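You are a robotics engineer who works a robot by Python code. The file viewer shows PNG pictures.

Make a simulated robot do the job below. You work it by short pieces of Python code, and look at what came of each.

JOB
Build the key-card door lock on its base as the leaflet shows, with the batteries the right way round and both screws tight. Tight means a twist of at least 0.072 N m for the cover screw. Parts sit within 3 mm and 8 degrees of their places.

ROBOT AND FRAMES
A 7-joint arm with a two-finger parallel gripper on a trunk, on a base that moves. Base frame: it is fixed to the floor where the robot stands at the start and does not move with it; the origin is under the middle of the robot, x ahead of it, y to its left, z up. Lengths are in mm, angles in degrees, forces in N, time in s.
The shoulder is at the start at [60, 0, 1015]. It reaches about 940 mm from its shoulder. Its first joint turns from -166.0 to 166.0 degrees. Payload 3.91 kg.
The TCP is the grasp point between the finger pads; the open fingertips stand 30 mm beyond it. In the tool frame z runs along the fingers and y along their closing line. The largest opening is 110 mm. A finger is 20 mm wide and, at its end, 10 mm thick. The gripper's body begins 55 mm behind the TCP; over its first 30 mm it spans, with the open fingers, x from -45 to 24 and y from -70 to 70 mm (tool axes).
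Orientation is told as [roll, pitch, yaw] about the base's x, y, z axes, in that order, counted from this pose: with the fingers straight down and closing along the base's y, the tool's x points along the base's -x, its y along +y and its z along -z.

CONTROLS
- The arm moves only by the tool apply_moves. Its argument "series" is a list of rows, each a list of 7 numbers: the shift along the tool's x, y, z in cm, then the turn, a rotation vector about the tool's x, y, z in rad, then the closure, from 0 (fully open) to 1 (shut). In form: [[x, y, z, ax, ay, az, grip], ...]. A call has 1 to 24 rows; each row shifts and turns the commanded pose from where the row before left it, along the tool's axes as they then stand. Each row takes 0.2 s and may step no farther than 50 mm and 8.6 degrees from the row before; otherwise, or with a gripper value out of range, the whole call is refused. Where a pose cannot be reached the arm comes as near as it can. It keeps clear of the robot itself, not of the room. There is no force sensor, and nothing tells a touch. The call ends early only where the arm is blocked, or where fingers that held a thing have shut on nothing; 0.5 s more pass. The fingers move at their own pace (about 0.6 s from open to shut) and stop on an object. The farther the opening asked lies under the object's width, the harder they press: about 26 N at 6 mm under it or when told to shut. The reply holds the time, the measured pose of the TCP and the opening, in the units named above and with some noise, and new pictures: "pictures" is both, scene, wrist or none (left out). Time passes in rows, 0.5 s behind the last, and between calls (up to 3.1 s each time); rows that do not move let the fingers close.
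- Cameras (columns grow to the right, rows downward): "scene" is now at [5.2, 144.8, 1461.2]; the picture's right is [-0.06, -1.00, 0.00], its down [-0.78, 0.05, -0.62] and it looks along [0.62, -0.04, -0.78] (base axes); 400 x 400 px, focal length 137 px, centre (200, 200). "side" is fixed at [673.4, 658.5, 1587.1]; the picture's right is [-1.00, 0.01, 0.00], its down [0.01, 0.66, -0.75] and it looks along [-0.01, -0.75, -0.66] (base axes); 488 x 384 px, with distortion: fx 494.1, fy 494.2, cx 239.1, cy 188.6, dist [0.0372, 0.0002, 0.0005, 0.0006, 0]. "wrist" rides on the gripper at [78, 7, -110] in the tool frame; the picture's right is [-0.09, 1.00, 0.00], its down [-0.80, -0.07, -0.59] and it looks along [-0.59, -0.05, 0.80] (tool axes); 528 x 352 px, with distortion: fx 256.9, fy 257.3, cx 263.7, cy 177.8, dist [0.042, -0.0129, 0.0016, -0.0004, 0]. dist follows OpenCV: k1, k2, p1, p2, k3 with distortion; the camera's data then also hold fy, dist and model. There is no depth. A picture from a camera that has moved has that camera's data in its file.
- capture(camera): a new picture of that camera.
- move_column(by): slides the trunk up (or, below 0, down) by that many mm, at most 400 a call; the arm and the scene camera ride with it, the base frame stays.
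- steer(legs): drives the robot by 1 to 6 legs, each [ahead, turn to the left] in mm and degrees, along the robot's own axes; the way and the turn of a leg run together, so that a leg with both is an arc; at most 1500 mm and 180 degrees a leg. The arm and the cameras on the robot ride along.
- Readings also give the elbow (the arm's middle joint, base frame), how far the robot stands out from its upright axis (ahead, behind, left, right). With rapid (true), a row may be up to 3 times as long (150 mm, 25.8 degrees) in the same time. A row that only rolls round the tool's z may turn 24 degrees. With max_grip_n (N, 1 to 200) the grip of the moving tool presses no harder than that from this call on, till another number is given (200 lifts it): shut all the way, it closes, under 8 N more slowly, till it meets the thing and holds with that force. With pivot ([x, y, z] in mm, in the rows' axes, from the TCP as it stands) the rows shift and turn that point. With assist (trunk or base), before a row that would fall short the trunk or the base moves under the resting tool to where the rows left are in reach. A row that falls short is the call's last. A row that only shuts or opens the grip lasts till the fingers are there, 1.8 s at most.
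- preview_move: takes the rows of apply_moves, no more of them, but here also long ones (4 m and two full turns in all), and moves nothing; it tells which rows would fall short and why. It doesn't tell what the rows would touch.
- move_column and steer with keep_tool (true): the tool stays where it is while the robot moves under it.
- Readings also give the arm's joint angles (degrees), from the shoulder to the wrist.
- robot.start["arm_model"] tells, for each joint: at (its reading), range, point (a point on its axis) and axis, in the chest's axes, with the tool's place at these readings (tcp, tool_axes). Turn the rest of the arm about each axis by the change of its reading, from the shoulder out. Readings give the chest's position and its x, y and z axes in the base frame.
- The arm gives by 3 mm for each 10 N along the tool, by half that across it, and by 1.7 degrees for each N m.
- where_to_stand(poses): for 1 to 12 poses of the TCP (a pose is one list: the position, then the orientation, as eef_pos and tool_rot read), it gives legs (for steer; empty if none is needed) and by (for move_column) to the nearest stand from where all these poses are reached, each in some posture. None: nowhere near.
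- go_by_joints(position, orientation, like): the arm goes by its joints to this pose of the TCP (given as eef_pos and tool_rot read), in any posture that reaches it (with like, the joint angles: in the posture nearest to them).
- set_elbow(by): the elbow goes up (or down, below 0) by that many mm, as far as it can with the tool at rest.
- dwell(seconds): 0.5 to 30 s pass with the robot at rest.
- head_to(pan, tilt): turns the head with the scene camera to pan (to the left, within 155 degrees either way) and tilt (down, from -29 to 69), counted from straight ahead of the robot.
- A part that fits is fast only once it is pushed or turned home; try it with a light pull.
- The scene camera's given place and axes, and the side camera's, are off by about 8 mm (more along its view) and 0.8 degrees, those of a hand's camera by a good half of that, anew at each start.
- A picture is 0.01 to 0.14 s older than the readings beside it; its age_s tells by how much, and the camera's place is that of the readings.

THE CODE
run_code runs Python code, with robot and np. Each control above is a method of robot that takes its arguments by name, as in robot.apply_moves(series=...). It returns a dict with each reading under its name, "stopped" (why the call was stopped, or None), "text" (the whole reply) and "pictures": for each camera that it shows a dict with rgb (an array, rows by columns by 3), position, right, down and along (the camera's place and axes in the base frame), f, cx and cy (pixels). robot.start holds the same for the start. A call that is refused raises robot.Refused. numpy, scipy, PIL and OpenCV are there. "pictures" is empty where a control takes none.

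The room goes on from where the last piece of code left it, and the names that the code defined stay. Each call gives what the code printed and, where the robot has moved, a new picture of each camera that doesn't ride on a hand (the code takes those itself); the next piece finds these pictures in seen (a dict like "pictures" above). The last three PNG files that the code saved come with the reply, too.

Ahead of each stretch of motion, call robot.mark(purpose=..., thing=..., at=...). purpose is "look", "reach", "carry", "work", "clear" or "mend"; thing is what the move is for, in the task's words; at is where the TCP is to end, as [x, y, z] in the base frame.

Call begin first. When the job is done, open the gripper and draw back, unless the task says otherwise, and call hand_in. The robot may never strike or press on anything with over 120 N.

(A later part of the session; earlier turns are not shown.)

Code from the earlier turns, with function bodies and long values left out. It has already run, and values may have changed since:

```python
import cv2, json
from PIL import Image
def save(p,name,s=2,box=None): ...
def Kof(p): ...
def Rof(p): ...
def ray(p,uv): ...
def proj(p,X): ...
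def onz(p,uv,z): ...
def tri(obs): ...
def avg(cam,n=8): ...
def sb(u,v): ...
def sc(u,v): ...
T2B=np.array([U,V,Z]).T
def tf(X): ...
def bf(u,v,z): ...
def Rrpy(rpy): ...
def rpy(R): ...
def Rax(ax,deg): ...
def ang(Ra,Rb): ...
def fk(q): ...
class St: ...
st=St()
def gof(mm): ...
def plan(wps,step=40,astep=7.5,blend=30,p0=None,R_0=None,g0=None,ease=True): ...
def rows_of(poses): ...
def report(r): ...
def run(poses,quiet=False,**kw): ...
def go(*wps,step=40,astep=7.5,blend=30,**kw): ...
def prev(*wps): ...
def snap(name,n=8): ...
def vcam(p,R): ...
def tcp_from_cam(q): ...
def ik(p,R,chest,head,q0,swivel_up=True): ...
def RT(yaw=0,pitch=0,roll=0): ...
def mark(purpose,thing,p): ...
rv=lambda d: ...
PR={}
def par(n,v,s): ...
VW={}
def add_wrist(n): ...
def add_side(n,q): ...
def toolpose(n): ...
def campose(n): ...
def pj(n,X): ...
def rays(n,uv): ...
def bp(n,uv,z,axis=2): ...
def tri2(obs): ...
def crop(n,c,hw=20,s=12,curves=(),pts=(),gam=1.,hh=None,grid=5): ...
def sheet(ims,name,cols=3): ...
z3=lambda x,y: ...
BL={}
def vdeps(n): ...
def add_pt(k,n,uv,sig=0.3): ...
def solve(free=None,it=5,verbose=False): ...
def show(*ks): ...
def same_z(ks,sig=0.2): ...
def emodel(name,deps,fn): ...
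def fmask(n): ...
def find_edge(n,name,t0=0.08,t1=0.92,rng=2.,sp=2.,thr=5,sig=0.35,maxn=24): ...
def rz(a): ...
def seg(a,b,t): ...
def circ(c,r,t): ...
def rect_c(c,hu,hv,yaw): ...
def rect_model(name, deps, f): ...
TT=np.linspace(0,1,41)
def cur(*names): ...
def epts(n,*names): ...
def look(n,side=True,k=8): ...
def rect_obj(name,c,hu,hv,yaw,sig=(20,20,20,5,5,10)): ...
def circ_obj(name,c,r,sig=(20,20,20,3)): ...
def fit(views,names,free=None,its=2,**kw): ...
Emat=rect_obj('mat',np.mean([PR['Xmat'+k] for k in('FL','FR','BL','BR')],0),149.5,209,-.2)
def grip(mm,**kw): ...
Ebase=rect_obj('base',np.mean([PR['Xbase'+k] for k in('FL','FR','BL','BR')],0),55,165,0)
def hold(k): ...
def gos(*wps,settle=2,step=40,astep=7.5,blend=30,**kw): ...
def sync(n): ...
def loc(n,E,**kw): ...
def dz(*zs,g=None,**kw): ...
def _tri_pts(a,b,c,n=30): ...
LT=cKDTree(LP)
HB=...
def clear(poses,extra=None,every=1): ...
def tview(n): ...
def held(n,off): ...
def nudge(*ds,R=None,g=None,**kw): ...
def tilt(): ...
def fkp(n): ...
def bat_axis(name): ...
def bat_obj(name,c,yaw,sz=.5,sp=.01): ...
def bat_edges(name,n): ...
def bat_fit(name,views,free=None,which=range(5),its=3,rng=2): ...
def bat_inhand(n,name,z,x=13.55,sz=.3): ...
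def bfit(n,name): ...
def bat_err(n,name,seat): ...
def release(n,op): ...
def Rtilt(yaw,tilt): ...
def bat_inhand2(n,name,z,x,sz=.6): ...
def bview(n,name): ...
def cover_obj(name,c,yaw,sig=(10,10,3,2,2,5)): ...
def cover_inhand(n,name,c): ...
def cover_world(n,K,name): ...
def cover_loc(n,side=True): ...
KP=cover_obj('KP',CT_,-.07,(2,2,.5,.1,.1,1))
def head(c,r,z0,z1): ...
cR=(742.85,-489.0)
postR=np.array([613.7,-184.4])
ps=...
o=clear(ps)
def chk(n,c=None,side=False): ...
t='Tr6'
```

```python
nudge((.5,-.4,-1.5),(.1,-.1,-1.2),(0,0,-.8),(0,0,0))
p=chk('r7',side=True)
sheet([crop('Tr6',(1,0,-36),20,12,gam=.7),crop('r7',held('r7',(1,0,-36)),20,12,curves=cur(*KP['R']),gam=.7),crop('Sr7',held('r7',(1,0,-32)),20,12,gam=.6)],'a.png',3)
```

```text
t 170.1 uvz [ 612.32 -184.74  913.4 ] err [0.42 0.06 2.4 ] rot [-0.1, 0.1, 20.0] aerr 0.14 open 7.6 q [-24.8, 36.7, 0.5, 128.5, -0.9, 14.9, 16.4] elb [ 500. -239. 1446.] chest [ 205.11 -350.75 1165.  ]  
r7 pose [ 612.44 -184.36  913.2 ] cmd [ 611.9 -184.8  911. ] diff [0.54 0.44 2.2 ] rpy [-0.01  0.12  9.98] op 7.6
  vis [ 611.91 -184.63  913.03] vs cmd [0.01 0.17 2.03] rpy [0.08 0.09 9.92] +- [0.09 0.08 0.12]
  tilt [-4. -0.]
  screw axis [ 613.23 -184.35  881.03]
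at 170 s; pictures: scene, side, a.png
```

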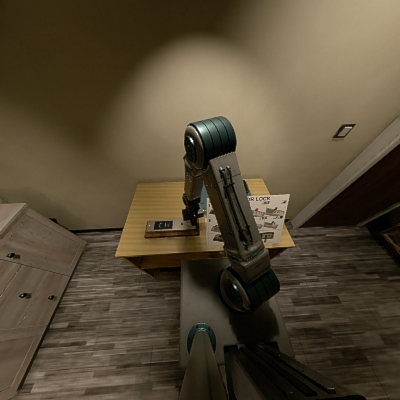

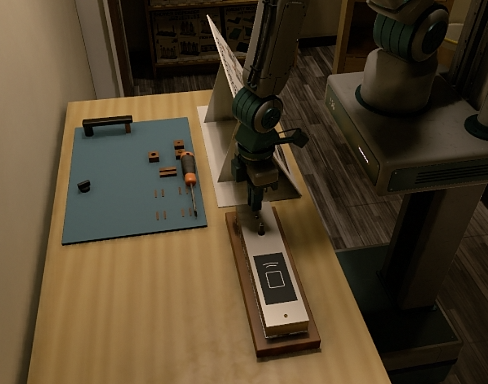

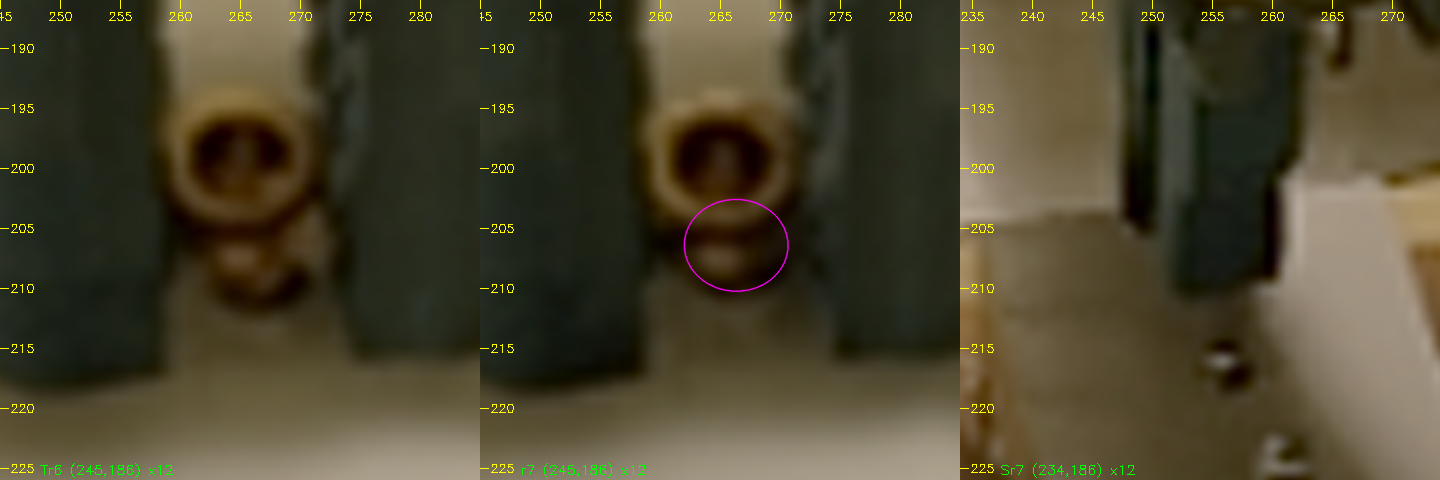

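```python
P=toolpose('r7')[0]
def box(n,x0,x1,y,z0,z1):
    p,R=toolpose(n);out=[]
    for z in (z0,z1): out.append(np.array([p+R@np.array(c) for c in [(x0,-y,z),(x1,-y,z),(x1,y,z),(x0,y,z),(x0,-y,z)]]))
    return out
rings=[circ((P[0],P[1],P[2]+h),70,TT) for h in (60,110)]
sheet([crop('Sr7',P+[0,0,110],60,6,gam=.55,hh=75),crop('Sr7',P+[0,0,110],60,6,gam=.55,hh=75,curves=rings)],'a.png',2)
Pk=toolpose('k9')[0]
sheet([crop('Sk9',Pk+[0,0,110],60,6,gam=.55,hh=75),crop('Sk9',Pk+[0,0,110],60,6,gam=.55,hh=75,curves=[circ((Pk[0],Pk[1],Pk[2]+h),70,TT) for h in (60,110)])],'b.png',2)
print(Pk,rpy(toolpose('k9')[1]))
r=np.hypot(HB[:,0],HB[:,1]);print(np.unique(HB[r>68].round(),axis=0)[::12])
```

```text
[ 631.57 -125.71  962.38] [  0.1    0.37 -80.16]
[[ -65.  -30. -130.]
 [ -10.  -70. -115.]
 [  75.  -22. -150.]
 [ 102.    7. -150.]]
at 170 s; pictures: a.png, b.png
```

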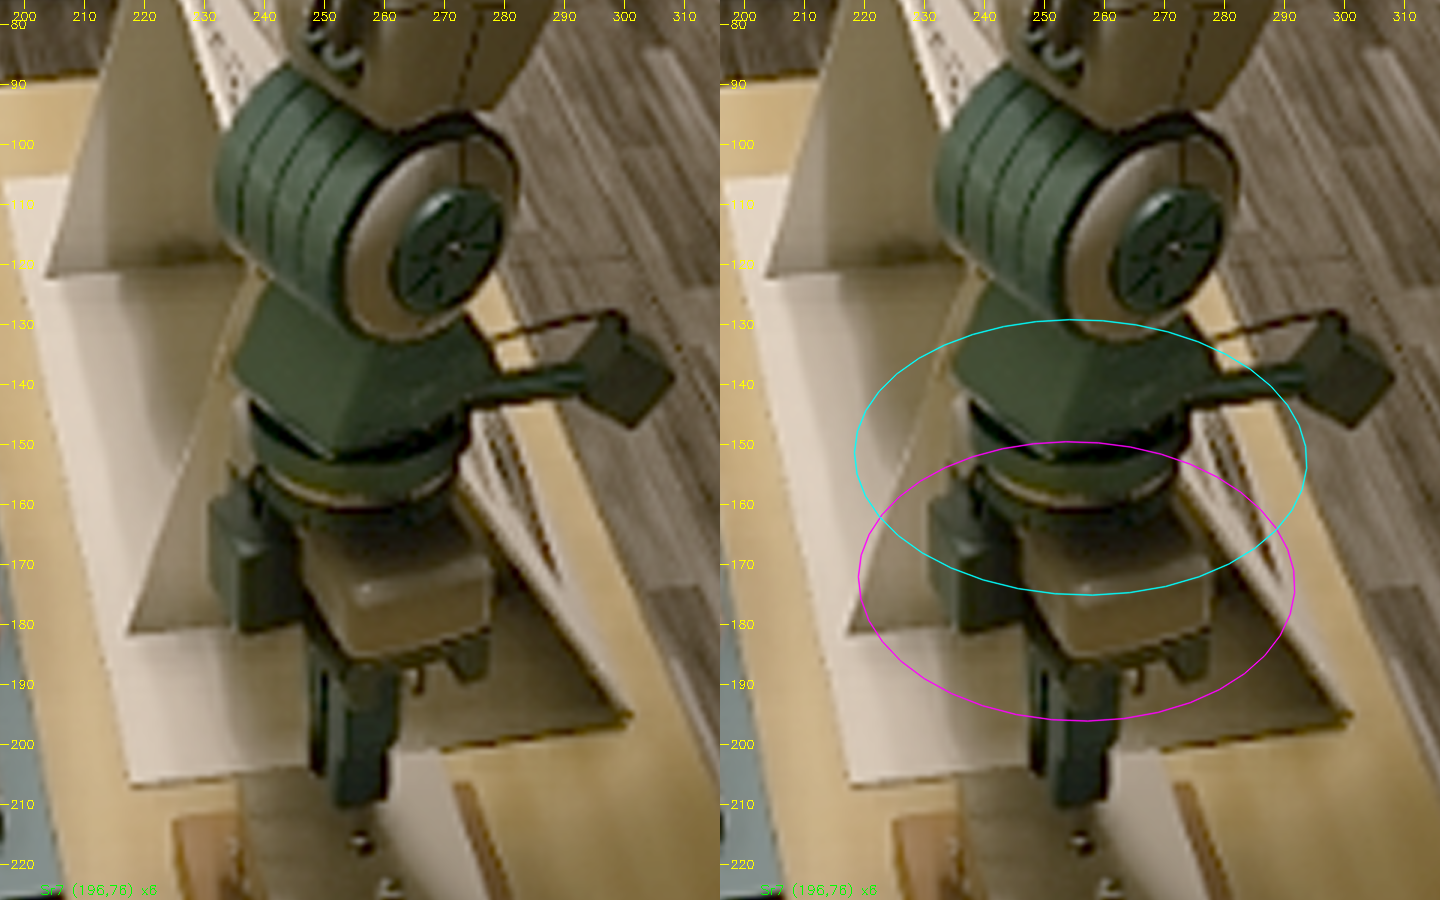

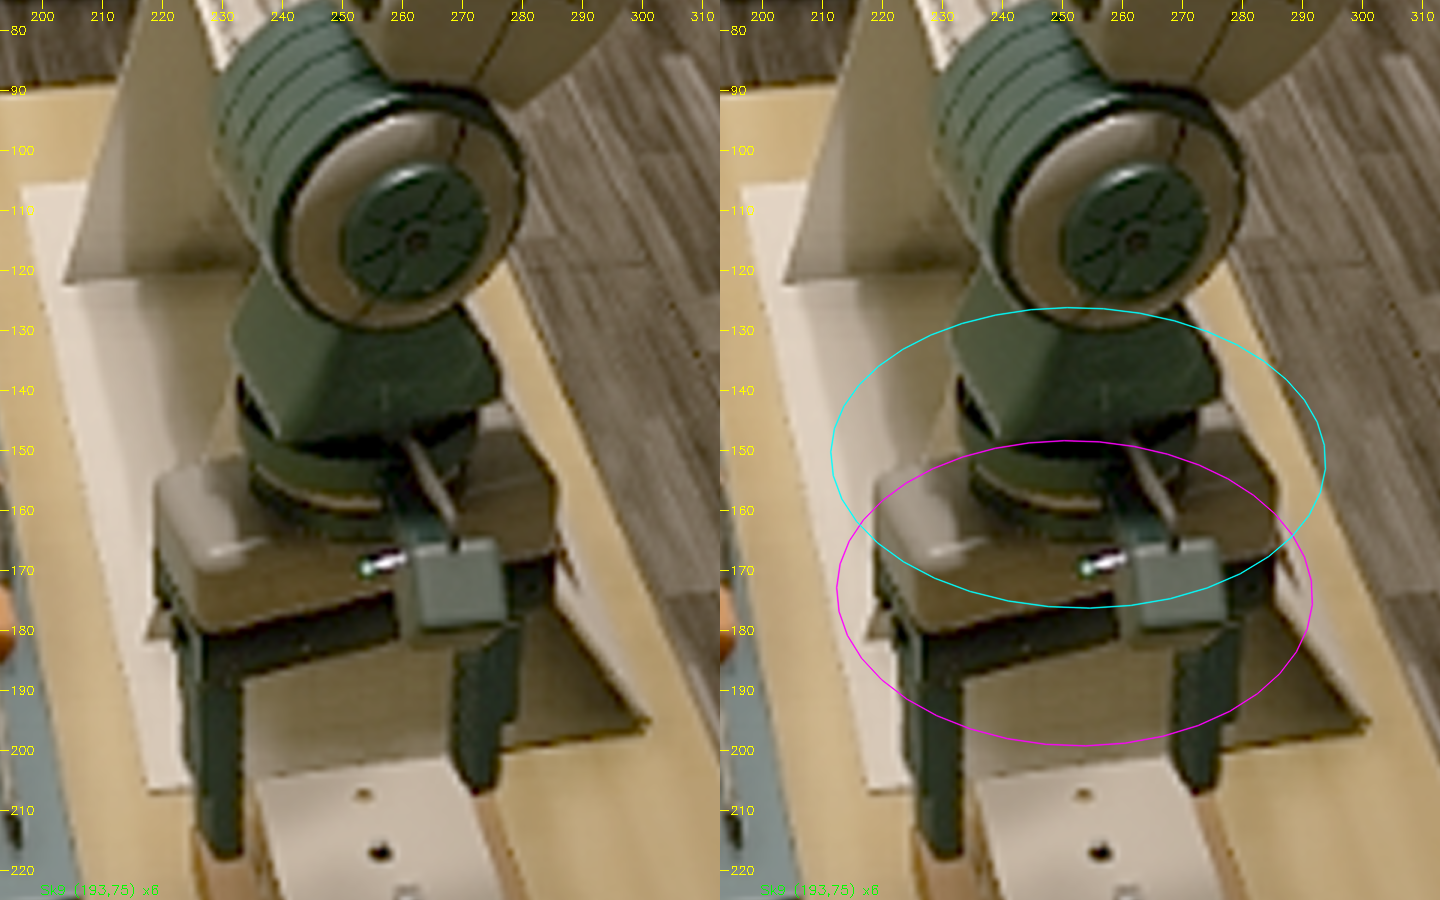

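```python
def yawnow(): return rpy(T2B.T@st.R)[2]
def arc(ax,off,y0,y1,z0,z1,g,astep=8.2):
    n=int(np.ceil(abs(y1-y0)/astep));out=[]
    for s in np.linspace(0,1,n+1)[1:]:
        y=y0+(y1-y0)*s;c,sn=np.cos(np.radians(y)),np.sin(np.radians(y))
        out.append((bf(ax[0]-off[0]*c+off[1]*sn,ax[1]-off[0]*sn-off[1]*c,z0+(z1-z0)*s),RT(y),g))
    return out
print(yawnow())
axc=np.array([613.45,-184.55])
ps=arc(axc,(1.4,0),10,-140,911,910.8,1.)
o=clear(ps)
mark('work','right cover screw',ps[-1][0])
run(ps)
p=chk('r8',side=True)
sheet([crop('Tr7',(1,0,-36),20,12,gam=.7),crop('Tr8',(1,0,-36),20,12,gam=.7),crop('Sr8',held('r8',(1,0,-32)),20,12,gam=.6)],'a.png',3)
Image.fromarray(cv2.resize(VW['r8']['img'],None,fx=2,fy=2,interpolation=cv2.INTER_CUBIC)).save('b.png')
```

```text
10.0
min clearance hand/wrist/arm [ 3. 16. 29.] ik err 0.0 q end [-25.  37.  -0. 128.   0.  15. 165.] q7 23.0 165.0 q6min 14.0 q4min 128.0
t 174.3 uvz [ 614.9  -183.97  912.3 ] err [ 0.37 -0.32  1.5 ] rot [-0.4, -0.1, -129.8] aerr 0.46 open 7.6 q [-51.2, 41.5, -30.3, 128.0, 54.8, 24.6, 115.4] elb [ 455. -145. 1425.] chest [ 205.11 -350.75 1165.  ]  
r8 pose [ 614.74 -183.12  912.33] cmd [ 614.52 -183.65  910.8 ] diff [0.22 0.53 1.53] rpy [  -0.42   -0.05 -139.87] op 7.6
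  vis [ 615.2  -183.2   912.84] vs cmd [0.68 0.45 2.04] rpy [  -0.37   -0.15 -139.86] +- [0.1  0.09 0.09]
  tilt [-4. -0.]
  screw axis [ 613.94 -184.    880.85]
at 174 s; pictures: scene, side, a.png, b.png
```

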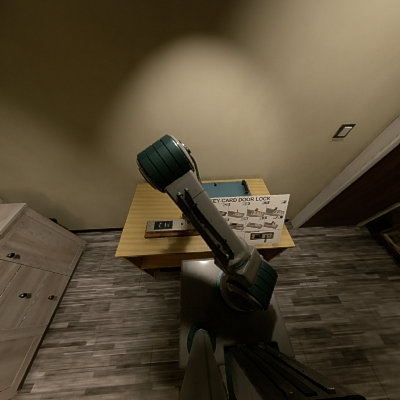

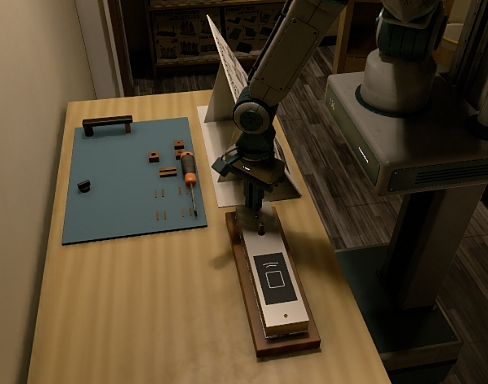

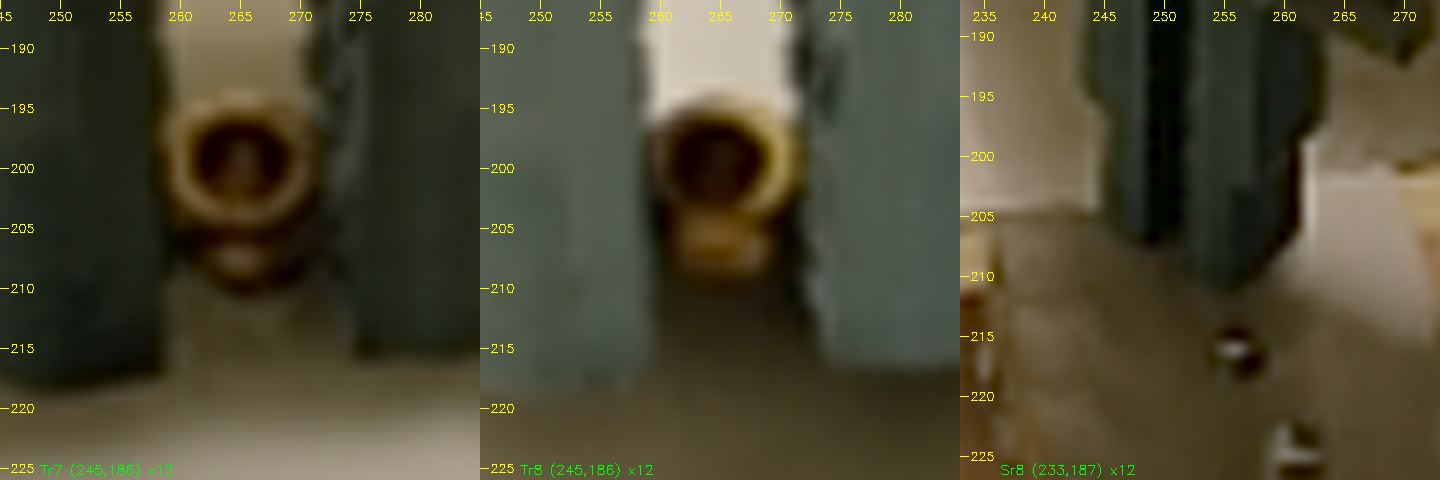

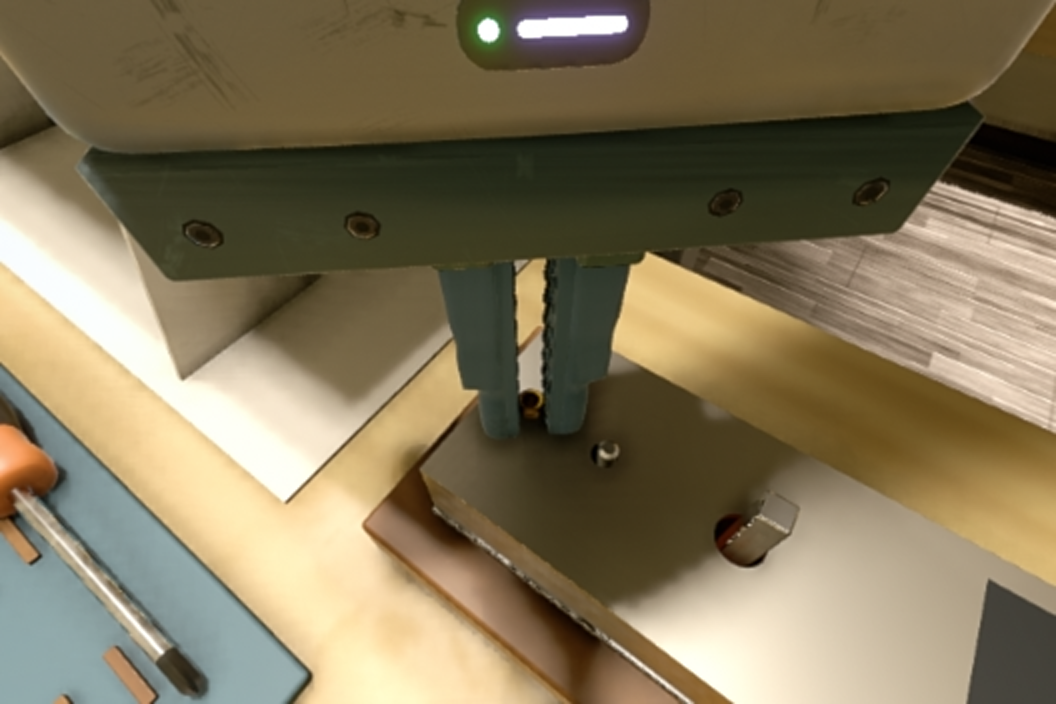

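```python
KQ=cover_obj('KQ',PR['KP'][:3],PR['KP'][5],sig=(2,2,.05,.01,.01,1))
for k in KP['top']+KP['pan']: BL.pop(('r8',k),None)
E=KQ['top']+KQ['pan']+KQ['big']
for i in range(2):
    for k in Ebase+['tabF']+Emat: find_edge('r8',k,rng=2)
    for k in KQ['top']: find_edge('r8',k,rng=2,t0=.01,t1=.99,maxn=60)
    for k in KQ['top']+KQ['pan']+KQ['L']: find_edge('Sr8',k,rng=1.2)
    solve(['dp_r8','dr_r8','KQ'])
show('KP','KQ');p,R=toolpose('r8');print(p,rpy(R),held('r8',(1.4,0,-32)))
sheet([crop('r8',(270,240),110,6,hh=85,curves=cur(*KQ['top'],*KQ['big'],*KQ['knob'],*Ebase),gam=.7)],'a.png',1)
d=VW['Sr8']['img'].astype(int)-VW['Sr7']['img'].astype(int)
Image.fromarray(cv2.resize(np.clip(128+3*d[190:370,200:340],0,255).astype(np.uint8),None,fx=5,fy=5,interpolation=cv2.INTER_CUBIC)).save('b.png')
```

```text
KP [613.29 -54.17 875.67  -0.06   0.03  -0.11] +- [0.07 0.2  0.23 0.06 0.09 0.05]
KQ [613.27 -54.37 875.63  -0.    -0.    -0.18] +- [0.07 0.08 0.05 0.01 0.01 0.04]
[ 615.12 -183.32  912.76] [  -0.28    0.01 -139.74] [ 613.95 -184.11  880.76]
at 174 s; pictures: a.png, b.png
```

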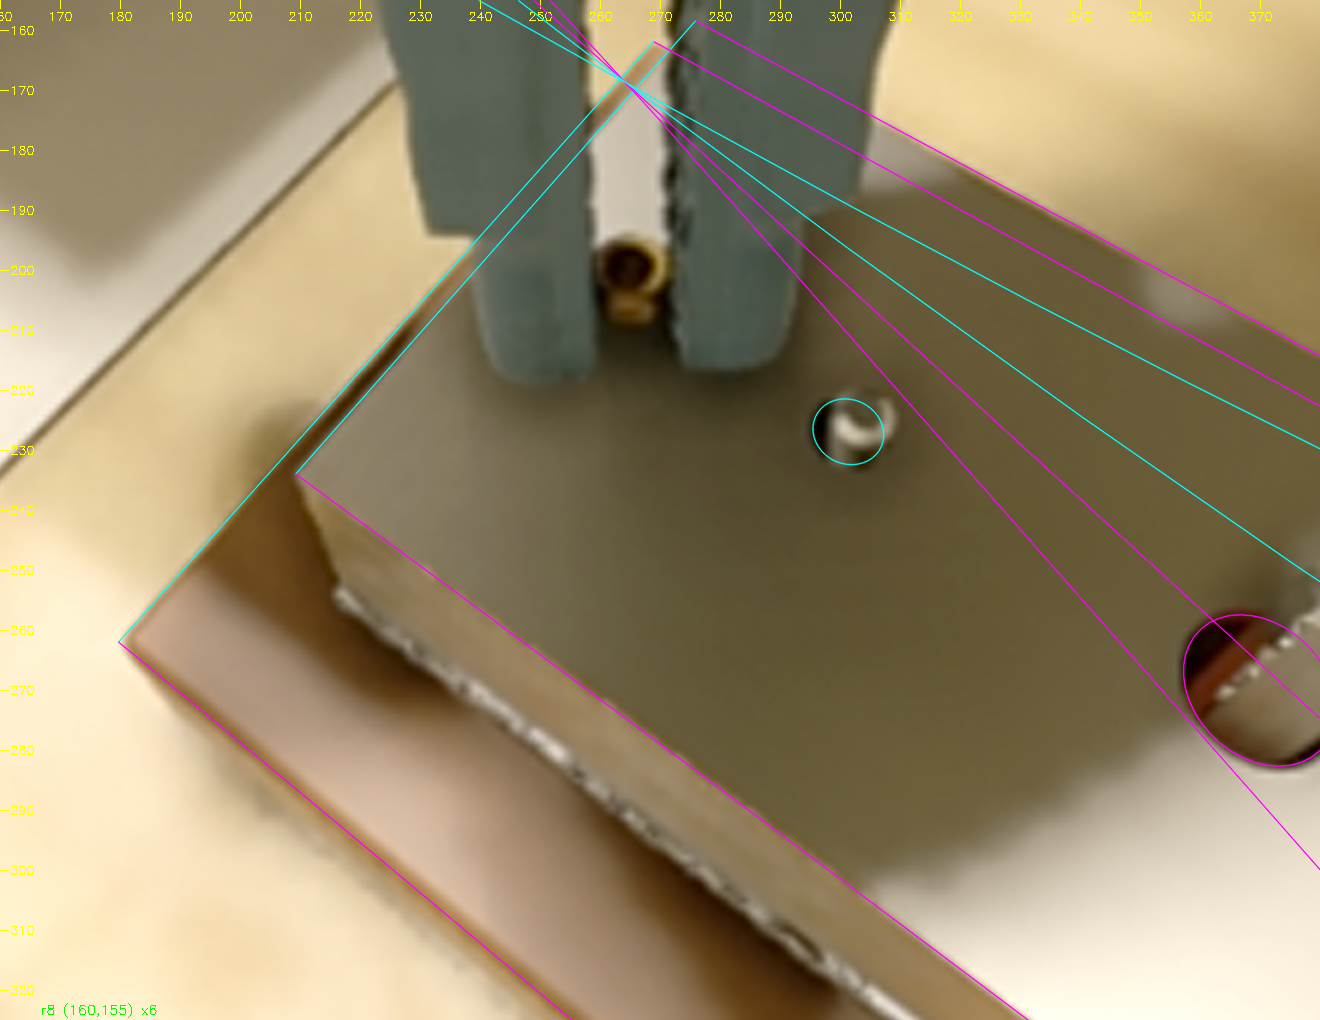

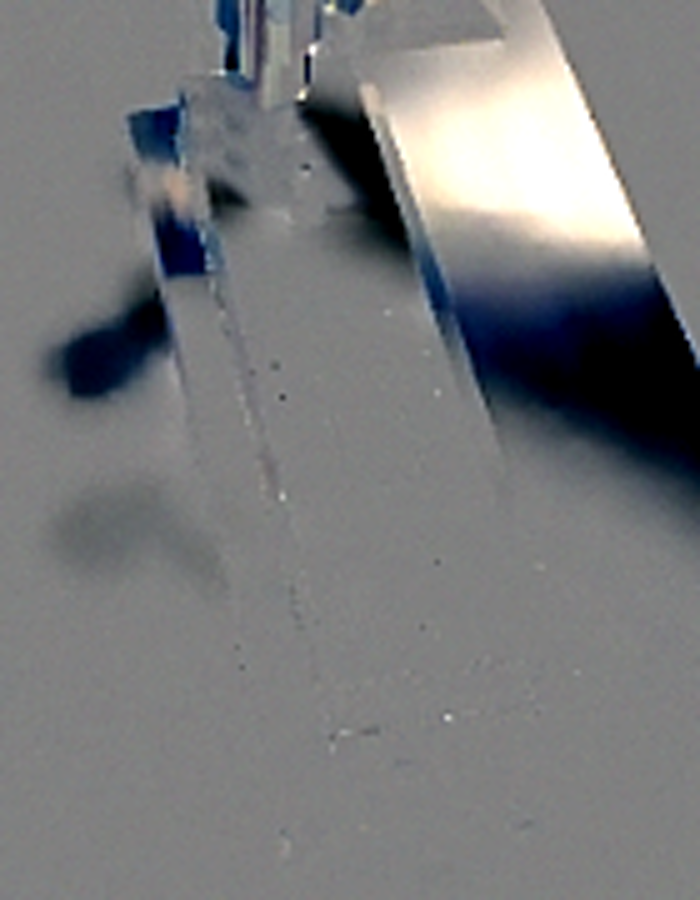

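```python
ps=arc(axc,(1.4,0),-140,-190,910.8,910.7,1.)
run(ps);tilt();p=chk('r9')
dz(912.5,914.4,914.4);tilt();p=chk('r10')
sheet([crop('Tr8',(1,0,-36),20,12,gam=.7),crop('Tr9',(1,0,-36),20,12,gam=.7),crop('Tr10',(1,0,-36),20,12,gam=.7)],'a.png',3)
Image.fromarray(cv2.resize(VW['r10']['img'],None,fx=2,fy=2,interpolation=cv2.INTER_CUBIC)).save('b.png')
```

```text
t 176.0 uvz [ 613.48 -186.26  911.9 ] err [-1.35 -1.47  1.2 ] rot [-0.4, -0.1, -179.9] aerr 0.42 open 7.6 q [-59.8, 45.8, -40.9, 128.3, 66.3, 31.2, 156.2] elb [ 438. -111. 1409.] chest [ 205.64 -348.91 1165.  ]  
  tilt [-3.  1.]
r9 pose [ 614.04 -186.18  912.28] cmd [ 614.83 -184.79  910.7 ] diff [-0.79 -1.39  1.58] rpy [ -0.36  -0.13 170.04] op 7.6
  vis [ 615.1  -184.8   911.98] vs cmd [ 0.27 -0.    1.28] rpy [ -0.47  -0.23 170.14] +- [0.1  0.07 0.12]
  tilt [-3.  1.]
  screw axis [ 613.64 -184.28  879.99]
t 176.6 uvz [ 613.48 -186.26  912.  ] err [-1.35 -1.47 -2.4 ] rot [-0.3, -0.1, 179.9] aerr 0.33 open 7.6 q [-60.0, 45.7, -41.0, 128.4, 66.2, 31.2, 156.4] elb [ 435. -109. 1411.] chest [ 206.18 -348.7  1164.8 ]  
  tilt [2. 3.]
r10 pose [ 614.06 -186.16  912.37] cmd [ 614.83 -184.79  914.4 ] diff [-0.77 -1.37 -2.03] rpy [ -0.27  -0.13 169.91] op 7.6
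  vis [ 615.51 -184.78  912.16] vs cmd [ 0.68  0.01 -2.24] rpy [ -0.34  -0.16 169.88] +- [0.09 0.08 0.13]
  tilt [2. 3.]
  screw axis [ 614.07 -184.33  880.17]
at 177 s; pictures: scene, side, a.png, b.png
```

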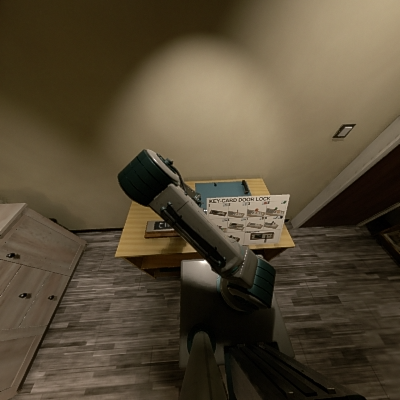

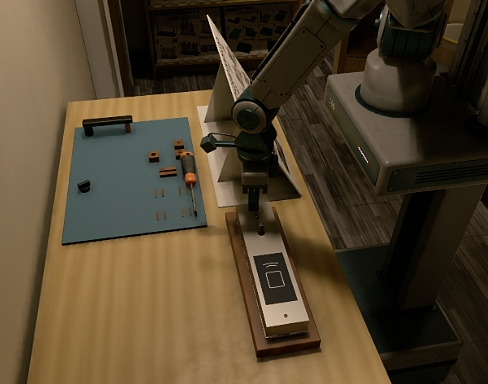

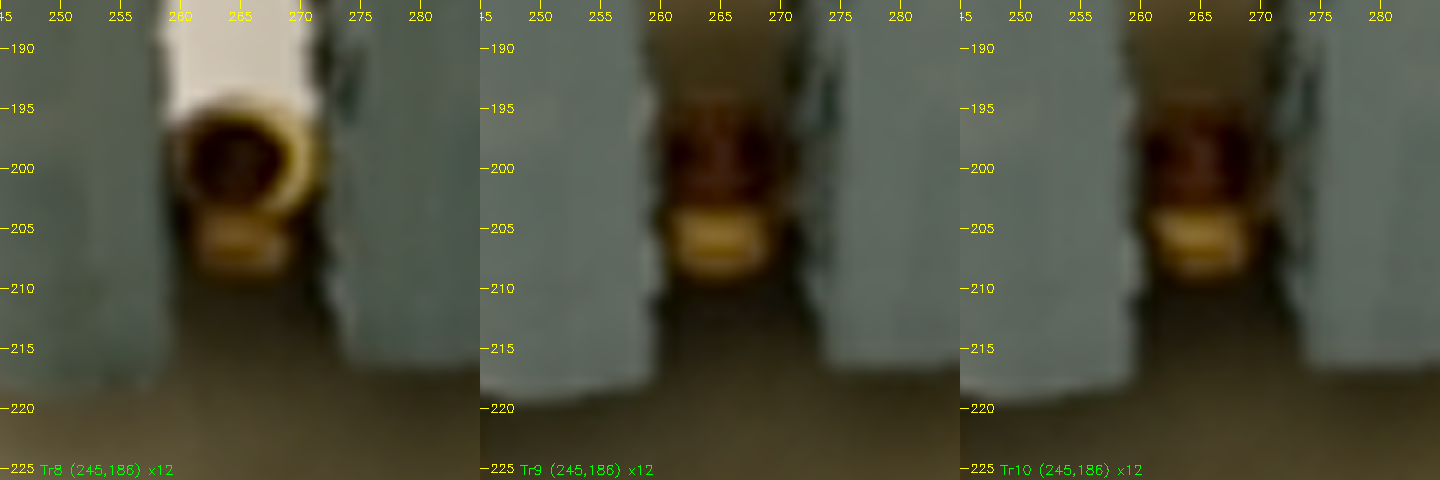

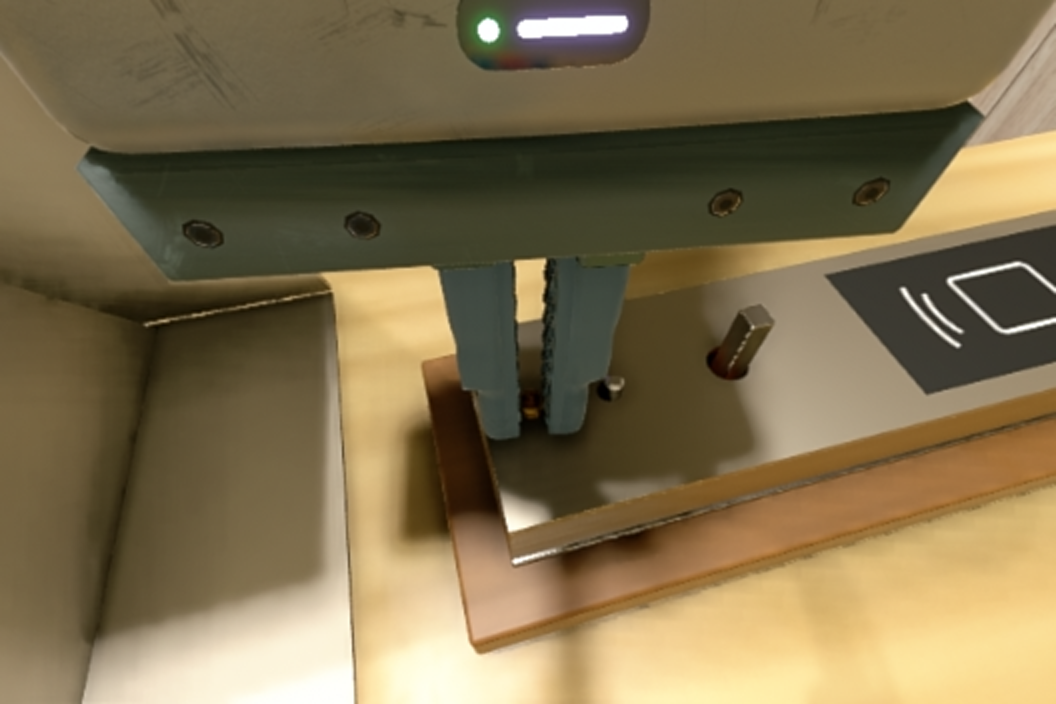

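```python
def roll(y0,y1,p,g,astep=23.5):
    n=int(np.ceil(abs(y1-y0)/astep));return [(p,RT(y0+(y1-y0)*s),g) for s in np.linspace(0,1,n+1)[1:]]
c=tf(st.p);pa=bf(613.4,-184.45,912.0)
ps=[(bf(c[0],c[1],912.1),st.R,1.),(bf(c[0],c[1],912.1),st.R,gof(15)),(pa,RT(-182),gof(15))]+roll(-182,10,pa,gof(15))
mark('work','right cover screw',pa)
run(ps)
def chk(n,side=False,off=0):
    p=loc(n,Ebase+KP['top']+KP['pan'],side=side);t=tview(n);tilt();print('  tips at',held(n,(off,0,-31.5)))
    return p
p=chk('r11',side=True)
sheet([crop('r11',(*postR,882),24,15,gam=.7),crop('r11',(*postR,882),24,15,gam=.7,curves=head(postR,4,880,883.2),pts=[held('r11',(0,0,-28.8))])],'a.png',3)
```

```text
t 179.6 uvz [ 614.44 -183.08  914.7 ] err [1.04 1.37 2.7 ] rot [0.1, -0.1, 20.4] aerr 0.42 open 14.3 q [-25.6, 36.6, -0.4, 128.4, 1.1, 14.9, 14.1] elb [ 499. -236. 1447.] chest [ 206.15 -348.9  1165.  ]  
r11 pose [ 614.49 -183.78  914.11] cmd [ 613.4  -184.45  912.  ] diff [1.09 0.67 2.11] rpy [ 0.09 -0.14 10.34] op 14.3
  vis [ 614.1  -183.63  914.31] vs cmd [0.7  0.82 2.31] rpy [ 0.13 -0.12 10.31] +- [0.09 0.07 0.11]
  tilt [1. 2.]
  tips at [ 614.15 -183.55  882.81]
at 180 s; pictures: scene, side, a.png
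```

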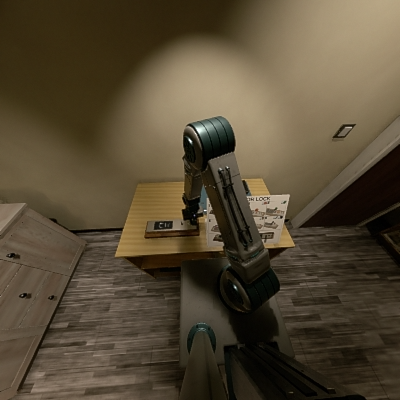

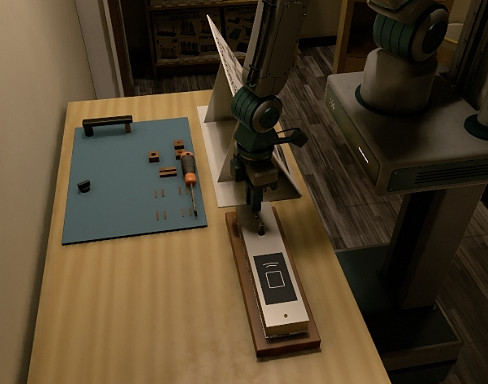

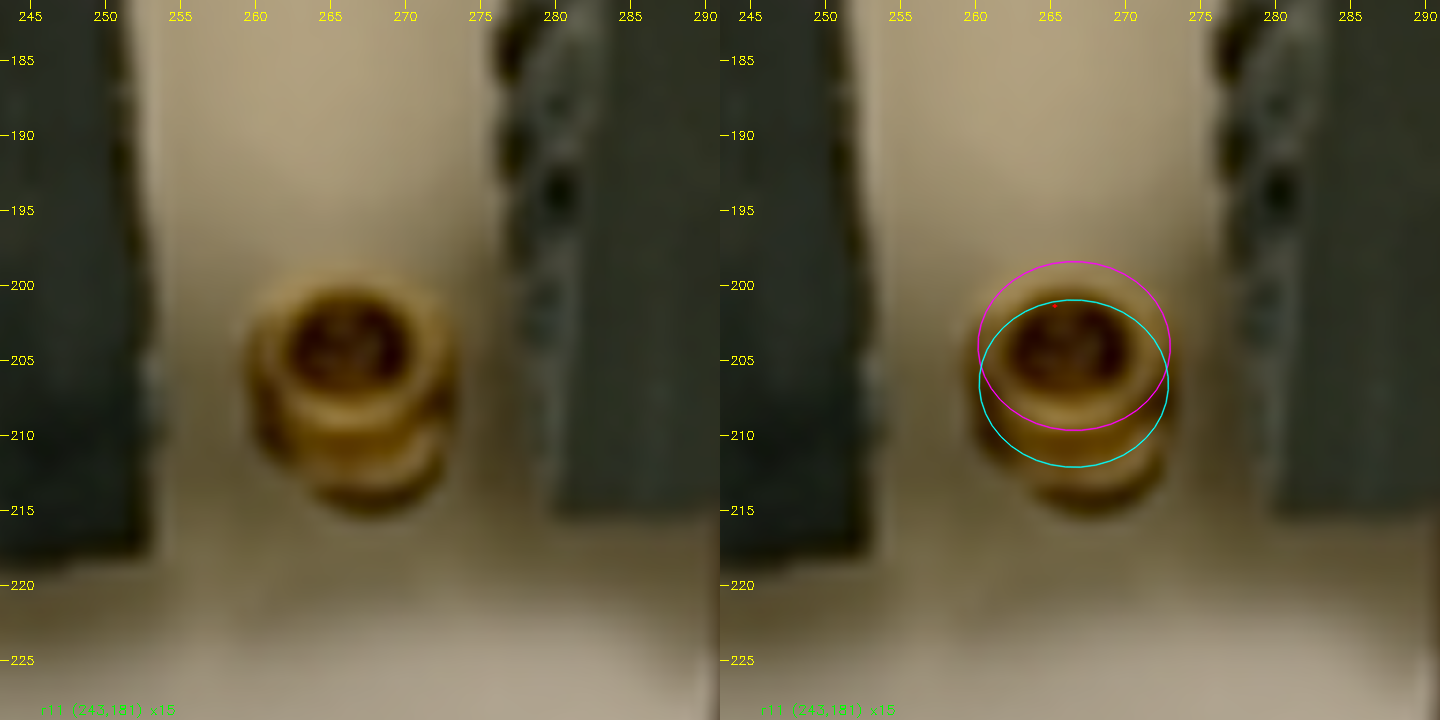

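```python
pa=bf(613.2,-184.8,908.8)
run([(pa,st.R,st.g),(pa,st.R,st.g),(pa,st.R,1.)]);p0=chk('r12')
run(roll(10,-190,pa,1.,17));p1=chk('r13')
sheet([crop('Tr12',(0,0,-30),20,12,gam=.7),crop('Tr13',(0,0,-30),20,12,gam=.7)],'a.png',3)
```

```text
t 180.6 uvz [ 614.03 -184.83  911.7 ] err [ 0.83 -0.03  2.9 ] rot [0.1, -0.1, 20.1] aerr 0.17 open 7.9 q [-25.6, 37.1, -0.5, 128.3, 1.2, 14.5, 14.2] elb [ 503. -238. 1449.] chest [ 205.93 -348.96 1165.  ]  
r12 pose [ 614.04 -184.16  910.77] cmd [ 613.2 -184.8  908.8] diff [0.84 0.64 1.97] rpy [ 0.06 -0.14 10.2 ] op 7.9
  vis [ 614.07 -184.28  911.32] vs cmd [0.87 0.52 2.52] rpy [ 0.12 -0.17 10.07] +- [0.09 0.07 0.12]
  tilt [0. 1.]
  tips at [ 614.15 -184.2   879.82]
t 183.5 uvz [ 612.64 -184.69  911.6 ] err [-0.56  0.11  2.8 ] rot [-0.3, -0.3, 179.4] aerr 0.74 open 7.9 q [-60.0, 46.0, -40.7, 128.3, 66.4, 31.2, 156.9] elb [ 435. -109. 1408.] chest [ 205.49 -349.19 1165.  ]  
r13 pose [ 612.71 -184.07  911.19] cmd [ 613.2 -184.8  908.8] diff [-0.49  0.73  2.39] rpy [ -0.27  -0.32 169.45] op 7.9
  vis [ 613.41 -184.27  910.46] vs cmd [0.21 0.53 1.66] rpy [ -0.28  -0.38 169.53] +- [0.09 0.08 0.12]
  tilt [-4. -2.]
  tips at [ 613.23 -184.09  878.96]
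at 183 s; pictures: scene, side, a.png
```

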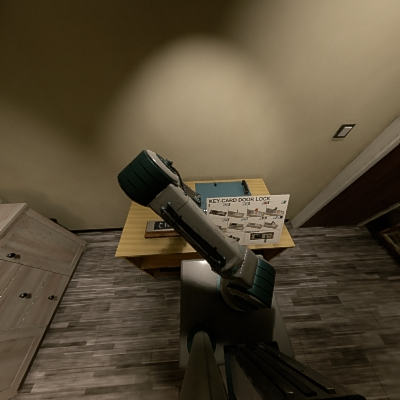

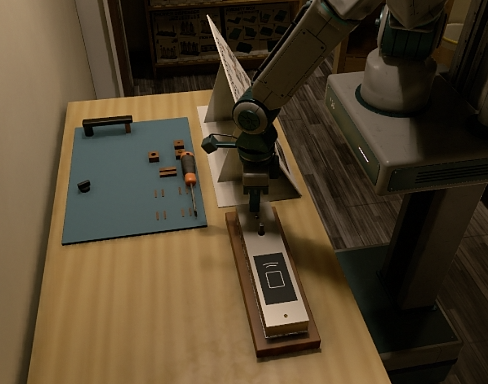

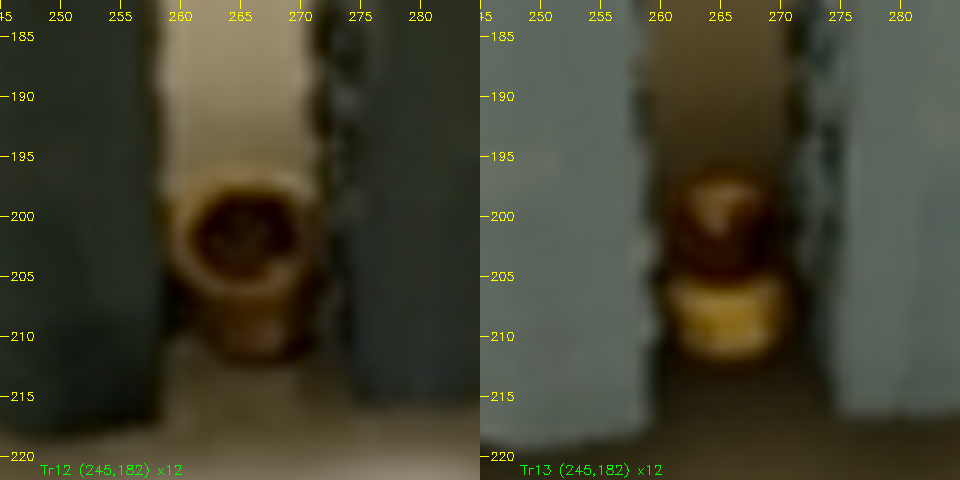

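```python
pb=bf(613.0,-185.0,908.2)
run([(pb,st.R,gof(15))]+roll(-190,10,pb,gof(15)))
p=chk('r14')
sheet([crop('r11',(*postR,882),16,15,gam=.7,curves=head(postR,4,880,883.2)[:1]),crop('r14',(*postR,882),16,15,gam=.7,curves=head(postR,4,880,883.2)[:1]),crop('r14',(*postR,882),16,15,gam=.7)],'a.png',3)
def headz(n,c,z0):
    E=circ_obj('h'+n,(*c,z0),2.6,sig=(.01,.5,3,.3));fit([n],E,free=['h'+n],rng=1.5,its=3,sp=1);print(n,'recess',PR['h'+n]);return PR['h'+n][2]
for n in('r7','r11','r12','r14'): headz(n,postR,883.5 if n=='r7' else 882.5)
headz('r2',cR,843.5);headz('r3',cR,843.5)
```

```text
t 186.2 uvz [ 613.53 -184.24  910.8 ] err [0.53 0.76 2.6 ] rot [0.1, -0.2, 20.3] aerr 0.37 open 14.9 q [-25.4, 37.2, -0.3, 128.3, 1.1, 14.4, 14.0] elb [ 503. -238. 1445.] chest [ 205.97 -348.76 1165.  ]  
r14 pose [ 613.96 -184.29  910.42] cmd [ 613.  -185.   908.2] diff [0.96 0.71 2.22] rpy [ 0.1  -0.16 10.37] op 14.9
  vis [ 614.06 -184.32  910.5 ] vs cmd [1.06 0.68 2.3 ] rpy [ 0.13 -0.18 10.28] +- [0.09 0.07 0.11]
  tilt [-1.  2.]
  tips at [ 614.14 -184.23  879.  ]
r7 recess [ 613.7  -184.11  883.63    2.76]
r11 recess [ 613.7  -184.24  883.07    2.63]
r12 recess [ 613.7  -184.24  883.29    2.74]
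r14 recess [ 613.7  -184.26  882.8     2.69]
r2 recess [ 742.85 -489.23  844.45    2.62]
r3 recess [ 742.85 -488.74  844.09    2.67]
at 186 s; pictures: scene, side, a.png
```

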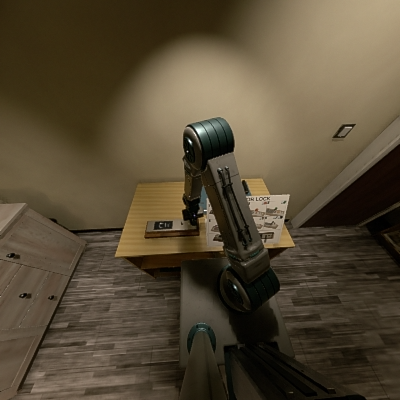

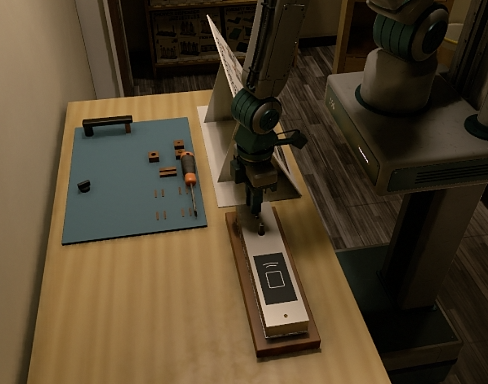

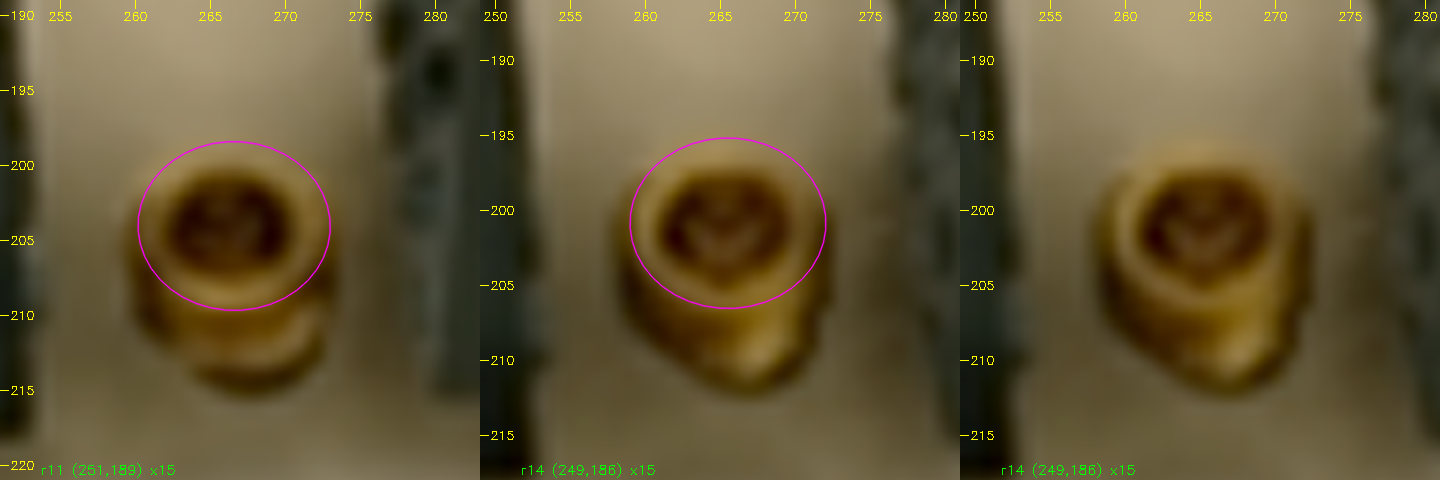

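```python
cam=HB[HB[:,0]>40];print(cam.min(0),cam.max(0))
for y in (10,20,30,40,50,60,-190,-200,-210):
    print(y,LT.query(tf(bf(613.7,-184.4,907.5)+cam@RT(y).T))[0].min().round())
print([j['range'] for j in robot.start['arm_model']['joints']] if 'joints' in robot.start['arm_model'] else robot.start['arm_model'].keys())
```

```text
[  50.  -22. -150.] [ 102.   36. -100.]
10 48.0
20 39.0
30 31.0
40 19.0
50 7.0
60 5.0
-190 45.0
-200 35.0
-210 26.0
dict_keys(['at', 'range', 'point', 'axis', 'slides', 'tcp', 'tool_axes'])
at 186 s; pictures: none, as the robot has not moved
```

```python
def stroke(y0,y1,yb,pn,astep=19.6,lift=1.0,op=15):
    """grip, turn y0->y1, let go, swing back to yb and end at commanded pn"""
    p=st.p.copy();up=pn+[0,0,lift]
    run([(p,st.R,1.)]+roll(y0,y1,p,1.,astep));tilt();e=st.last
    run([(p,st.R,gof(op)),(up,RT(y1+8),gof(op))]+roll(y1+8,yb-8,up,gof(op))+[(pn,RT(yb),gof(op))]);return e
zc=908.2;y0=10;cxy=np.array([612.8,-185.0]);HZ=[]
for i in range(3):
    zc-=.6
    stroke(y0,-200,35,bf(*cxy,zc));y0=35
    n='r%d'%(15+i);p=chk(n);HZ.append(headz(n,postR,882.3-.5*i))
sheet([crop('r%d'%k,(*postR,881),16,15,gam=.7) for k in (15,16,17)],'a.png',3)
```

```text
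t 189.2 uvz [ 612.6  -185.49  909.8 ] err [-0.4  -0.49  1.6 ] rot [-0.3, -0.5, 169.9] aerr 0.59 open 8.0 q [-60.8, 46.9, -42.0, 128.4, 68.2, 32.4, 164.8] elb [ 435. -104. 1405.] chest [ 205.47 -348.68 1165.  ]  
  tilt [-4.  4.]
t 192.4 uvz [ 612.57 -185.08  908.9 ] err [-0.23 -0.08  1.3 ] rot [0.1, -0.2, 45.1] aerr 0.25 open 14.9 q [-22.2, 37.4, 3.5, 128.6, -8.3, 14.1, -2.0] elb [ 503. -250. 1446.] chest [ 206.16 -348.8  1164.7 ]  
r15 pose [ 613.08 -184.44  908.54] cmd [ 612.8 -185.   907.6] diff [0.28 0.56 0.94] rpy [ 0.08 -0.21 35.17] op 14.9
  vis [ 612.92 -184.59  908.68] vs cmd [0.12 0.41 1.08] rpy [ 0.23 -0.21 35.14] +- [0.09 0.07 0.17]
  tilt [1. 2.]
  tips at [ 612.95 -184.42  877.18]
r15 recess [ 613.7  -184.22  882.61    2.57]
t 195.7 uvz [ 613.45 -185.24  909.5 ] err [ 0.65 -0.24  1.9 ] rot [-0.3, -0.2, 170.0] aerr 0.36 open 8.1 q [-61.5, 47.6, -42.8, 128.3, 69.3, 32.8, 164.0] elb [ 432.  -98. 1401.] chest [ 206.16 -348.8  1165.4 ]  
  tilt [1. 2.]
t 199.0 uvz [ 612.91 -184.84  909.1 ] err [0.11 0.16 2.1 ] rot [0.0, -0.1, 45.4] aerr 0.41 open 15.1 q [-22.6, 37.6, 3.1, 128.5, -7.7, 14.1, -2.6] elb [ 506. -248. 1446.] chest [ 206.07 -348.78 1165.3 ]  
r16 pose [ 613.34 -184.35  908.33] cmd [ 612.8 -185.   907. ] diff [0.54 0.65 1.33] rpy [-0.01 -0.1  35.39] op 15.1
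  vis [ 613.38 -184.55  908.18] vs cmd [0.58 0.45 1.18] rpy [ 0.09 -0.11 35.42] +- [0.1  0.07 0.17]
  tilt [0. 2.]
  tips at [ 613.4  -184.47  876.68]
r16 recess [ 613.7  -184.1   882.      2.66]
t 202.3 uvz [ 613.51 -186.06  908.2 ] err [ 0.71 -1.06  1.2 ] rot [-0.5, 0.0, 170.1] aerr 0.51 open 7.8 q [-61.3, 47.4, -42.6, 128.6, 70.1, 32.4, 163.0] elb [ 430. -103. 1399.] chest [ 206.95 -349.55 1165.7 ]  
  tilt [2. 7.]
t 205.5 uvz [ 613.18 -186.21  908.4 ] err [ 0.38 -1.21  2.  ] rot [0.1, 0.0, 45.4] aerr 0.41 open 15.0 q [-22.8, 37.6, 2.6, 128.4, -6.0, 14.0, -4.6] elb [ 508. -246. 1444.] chest [ 207.36 -349.52 1166.6 ]  
r17 pose [ 613.4  -186.2   908.65] cmd [ 612.8 -185.   906.4] diff [ 0.6  -1.2   2.25] rpy [ 0.15 -0.08 35.44] op 15.0
  vis [ 614.18 -185.33  908.03] vs cmd [ 1.38 -0.33  1.63] rpy [ 0.26 -0.14 35.56] +- [0.09 0.07 0.18]
  tilt [0. 2.]
  tips at [ 614.16 -185.16  876.53]
r17 recess [ 613.7  -184.63  882.36    2.64]
at 205 s; pictures: scene, side, a.png
```

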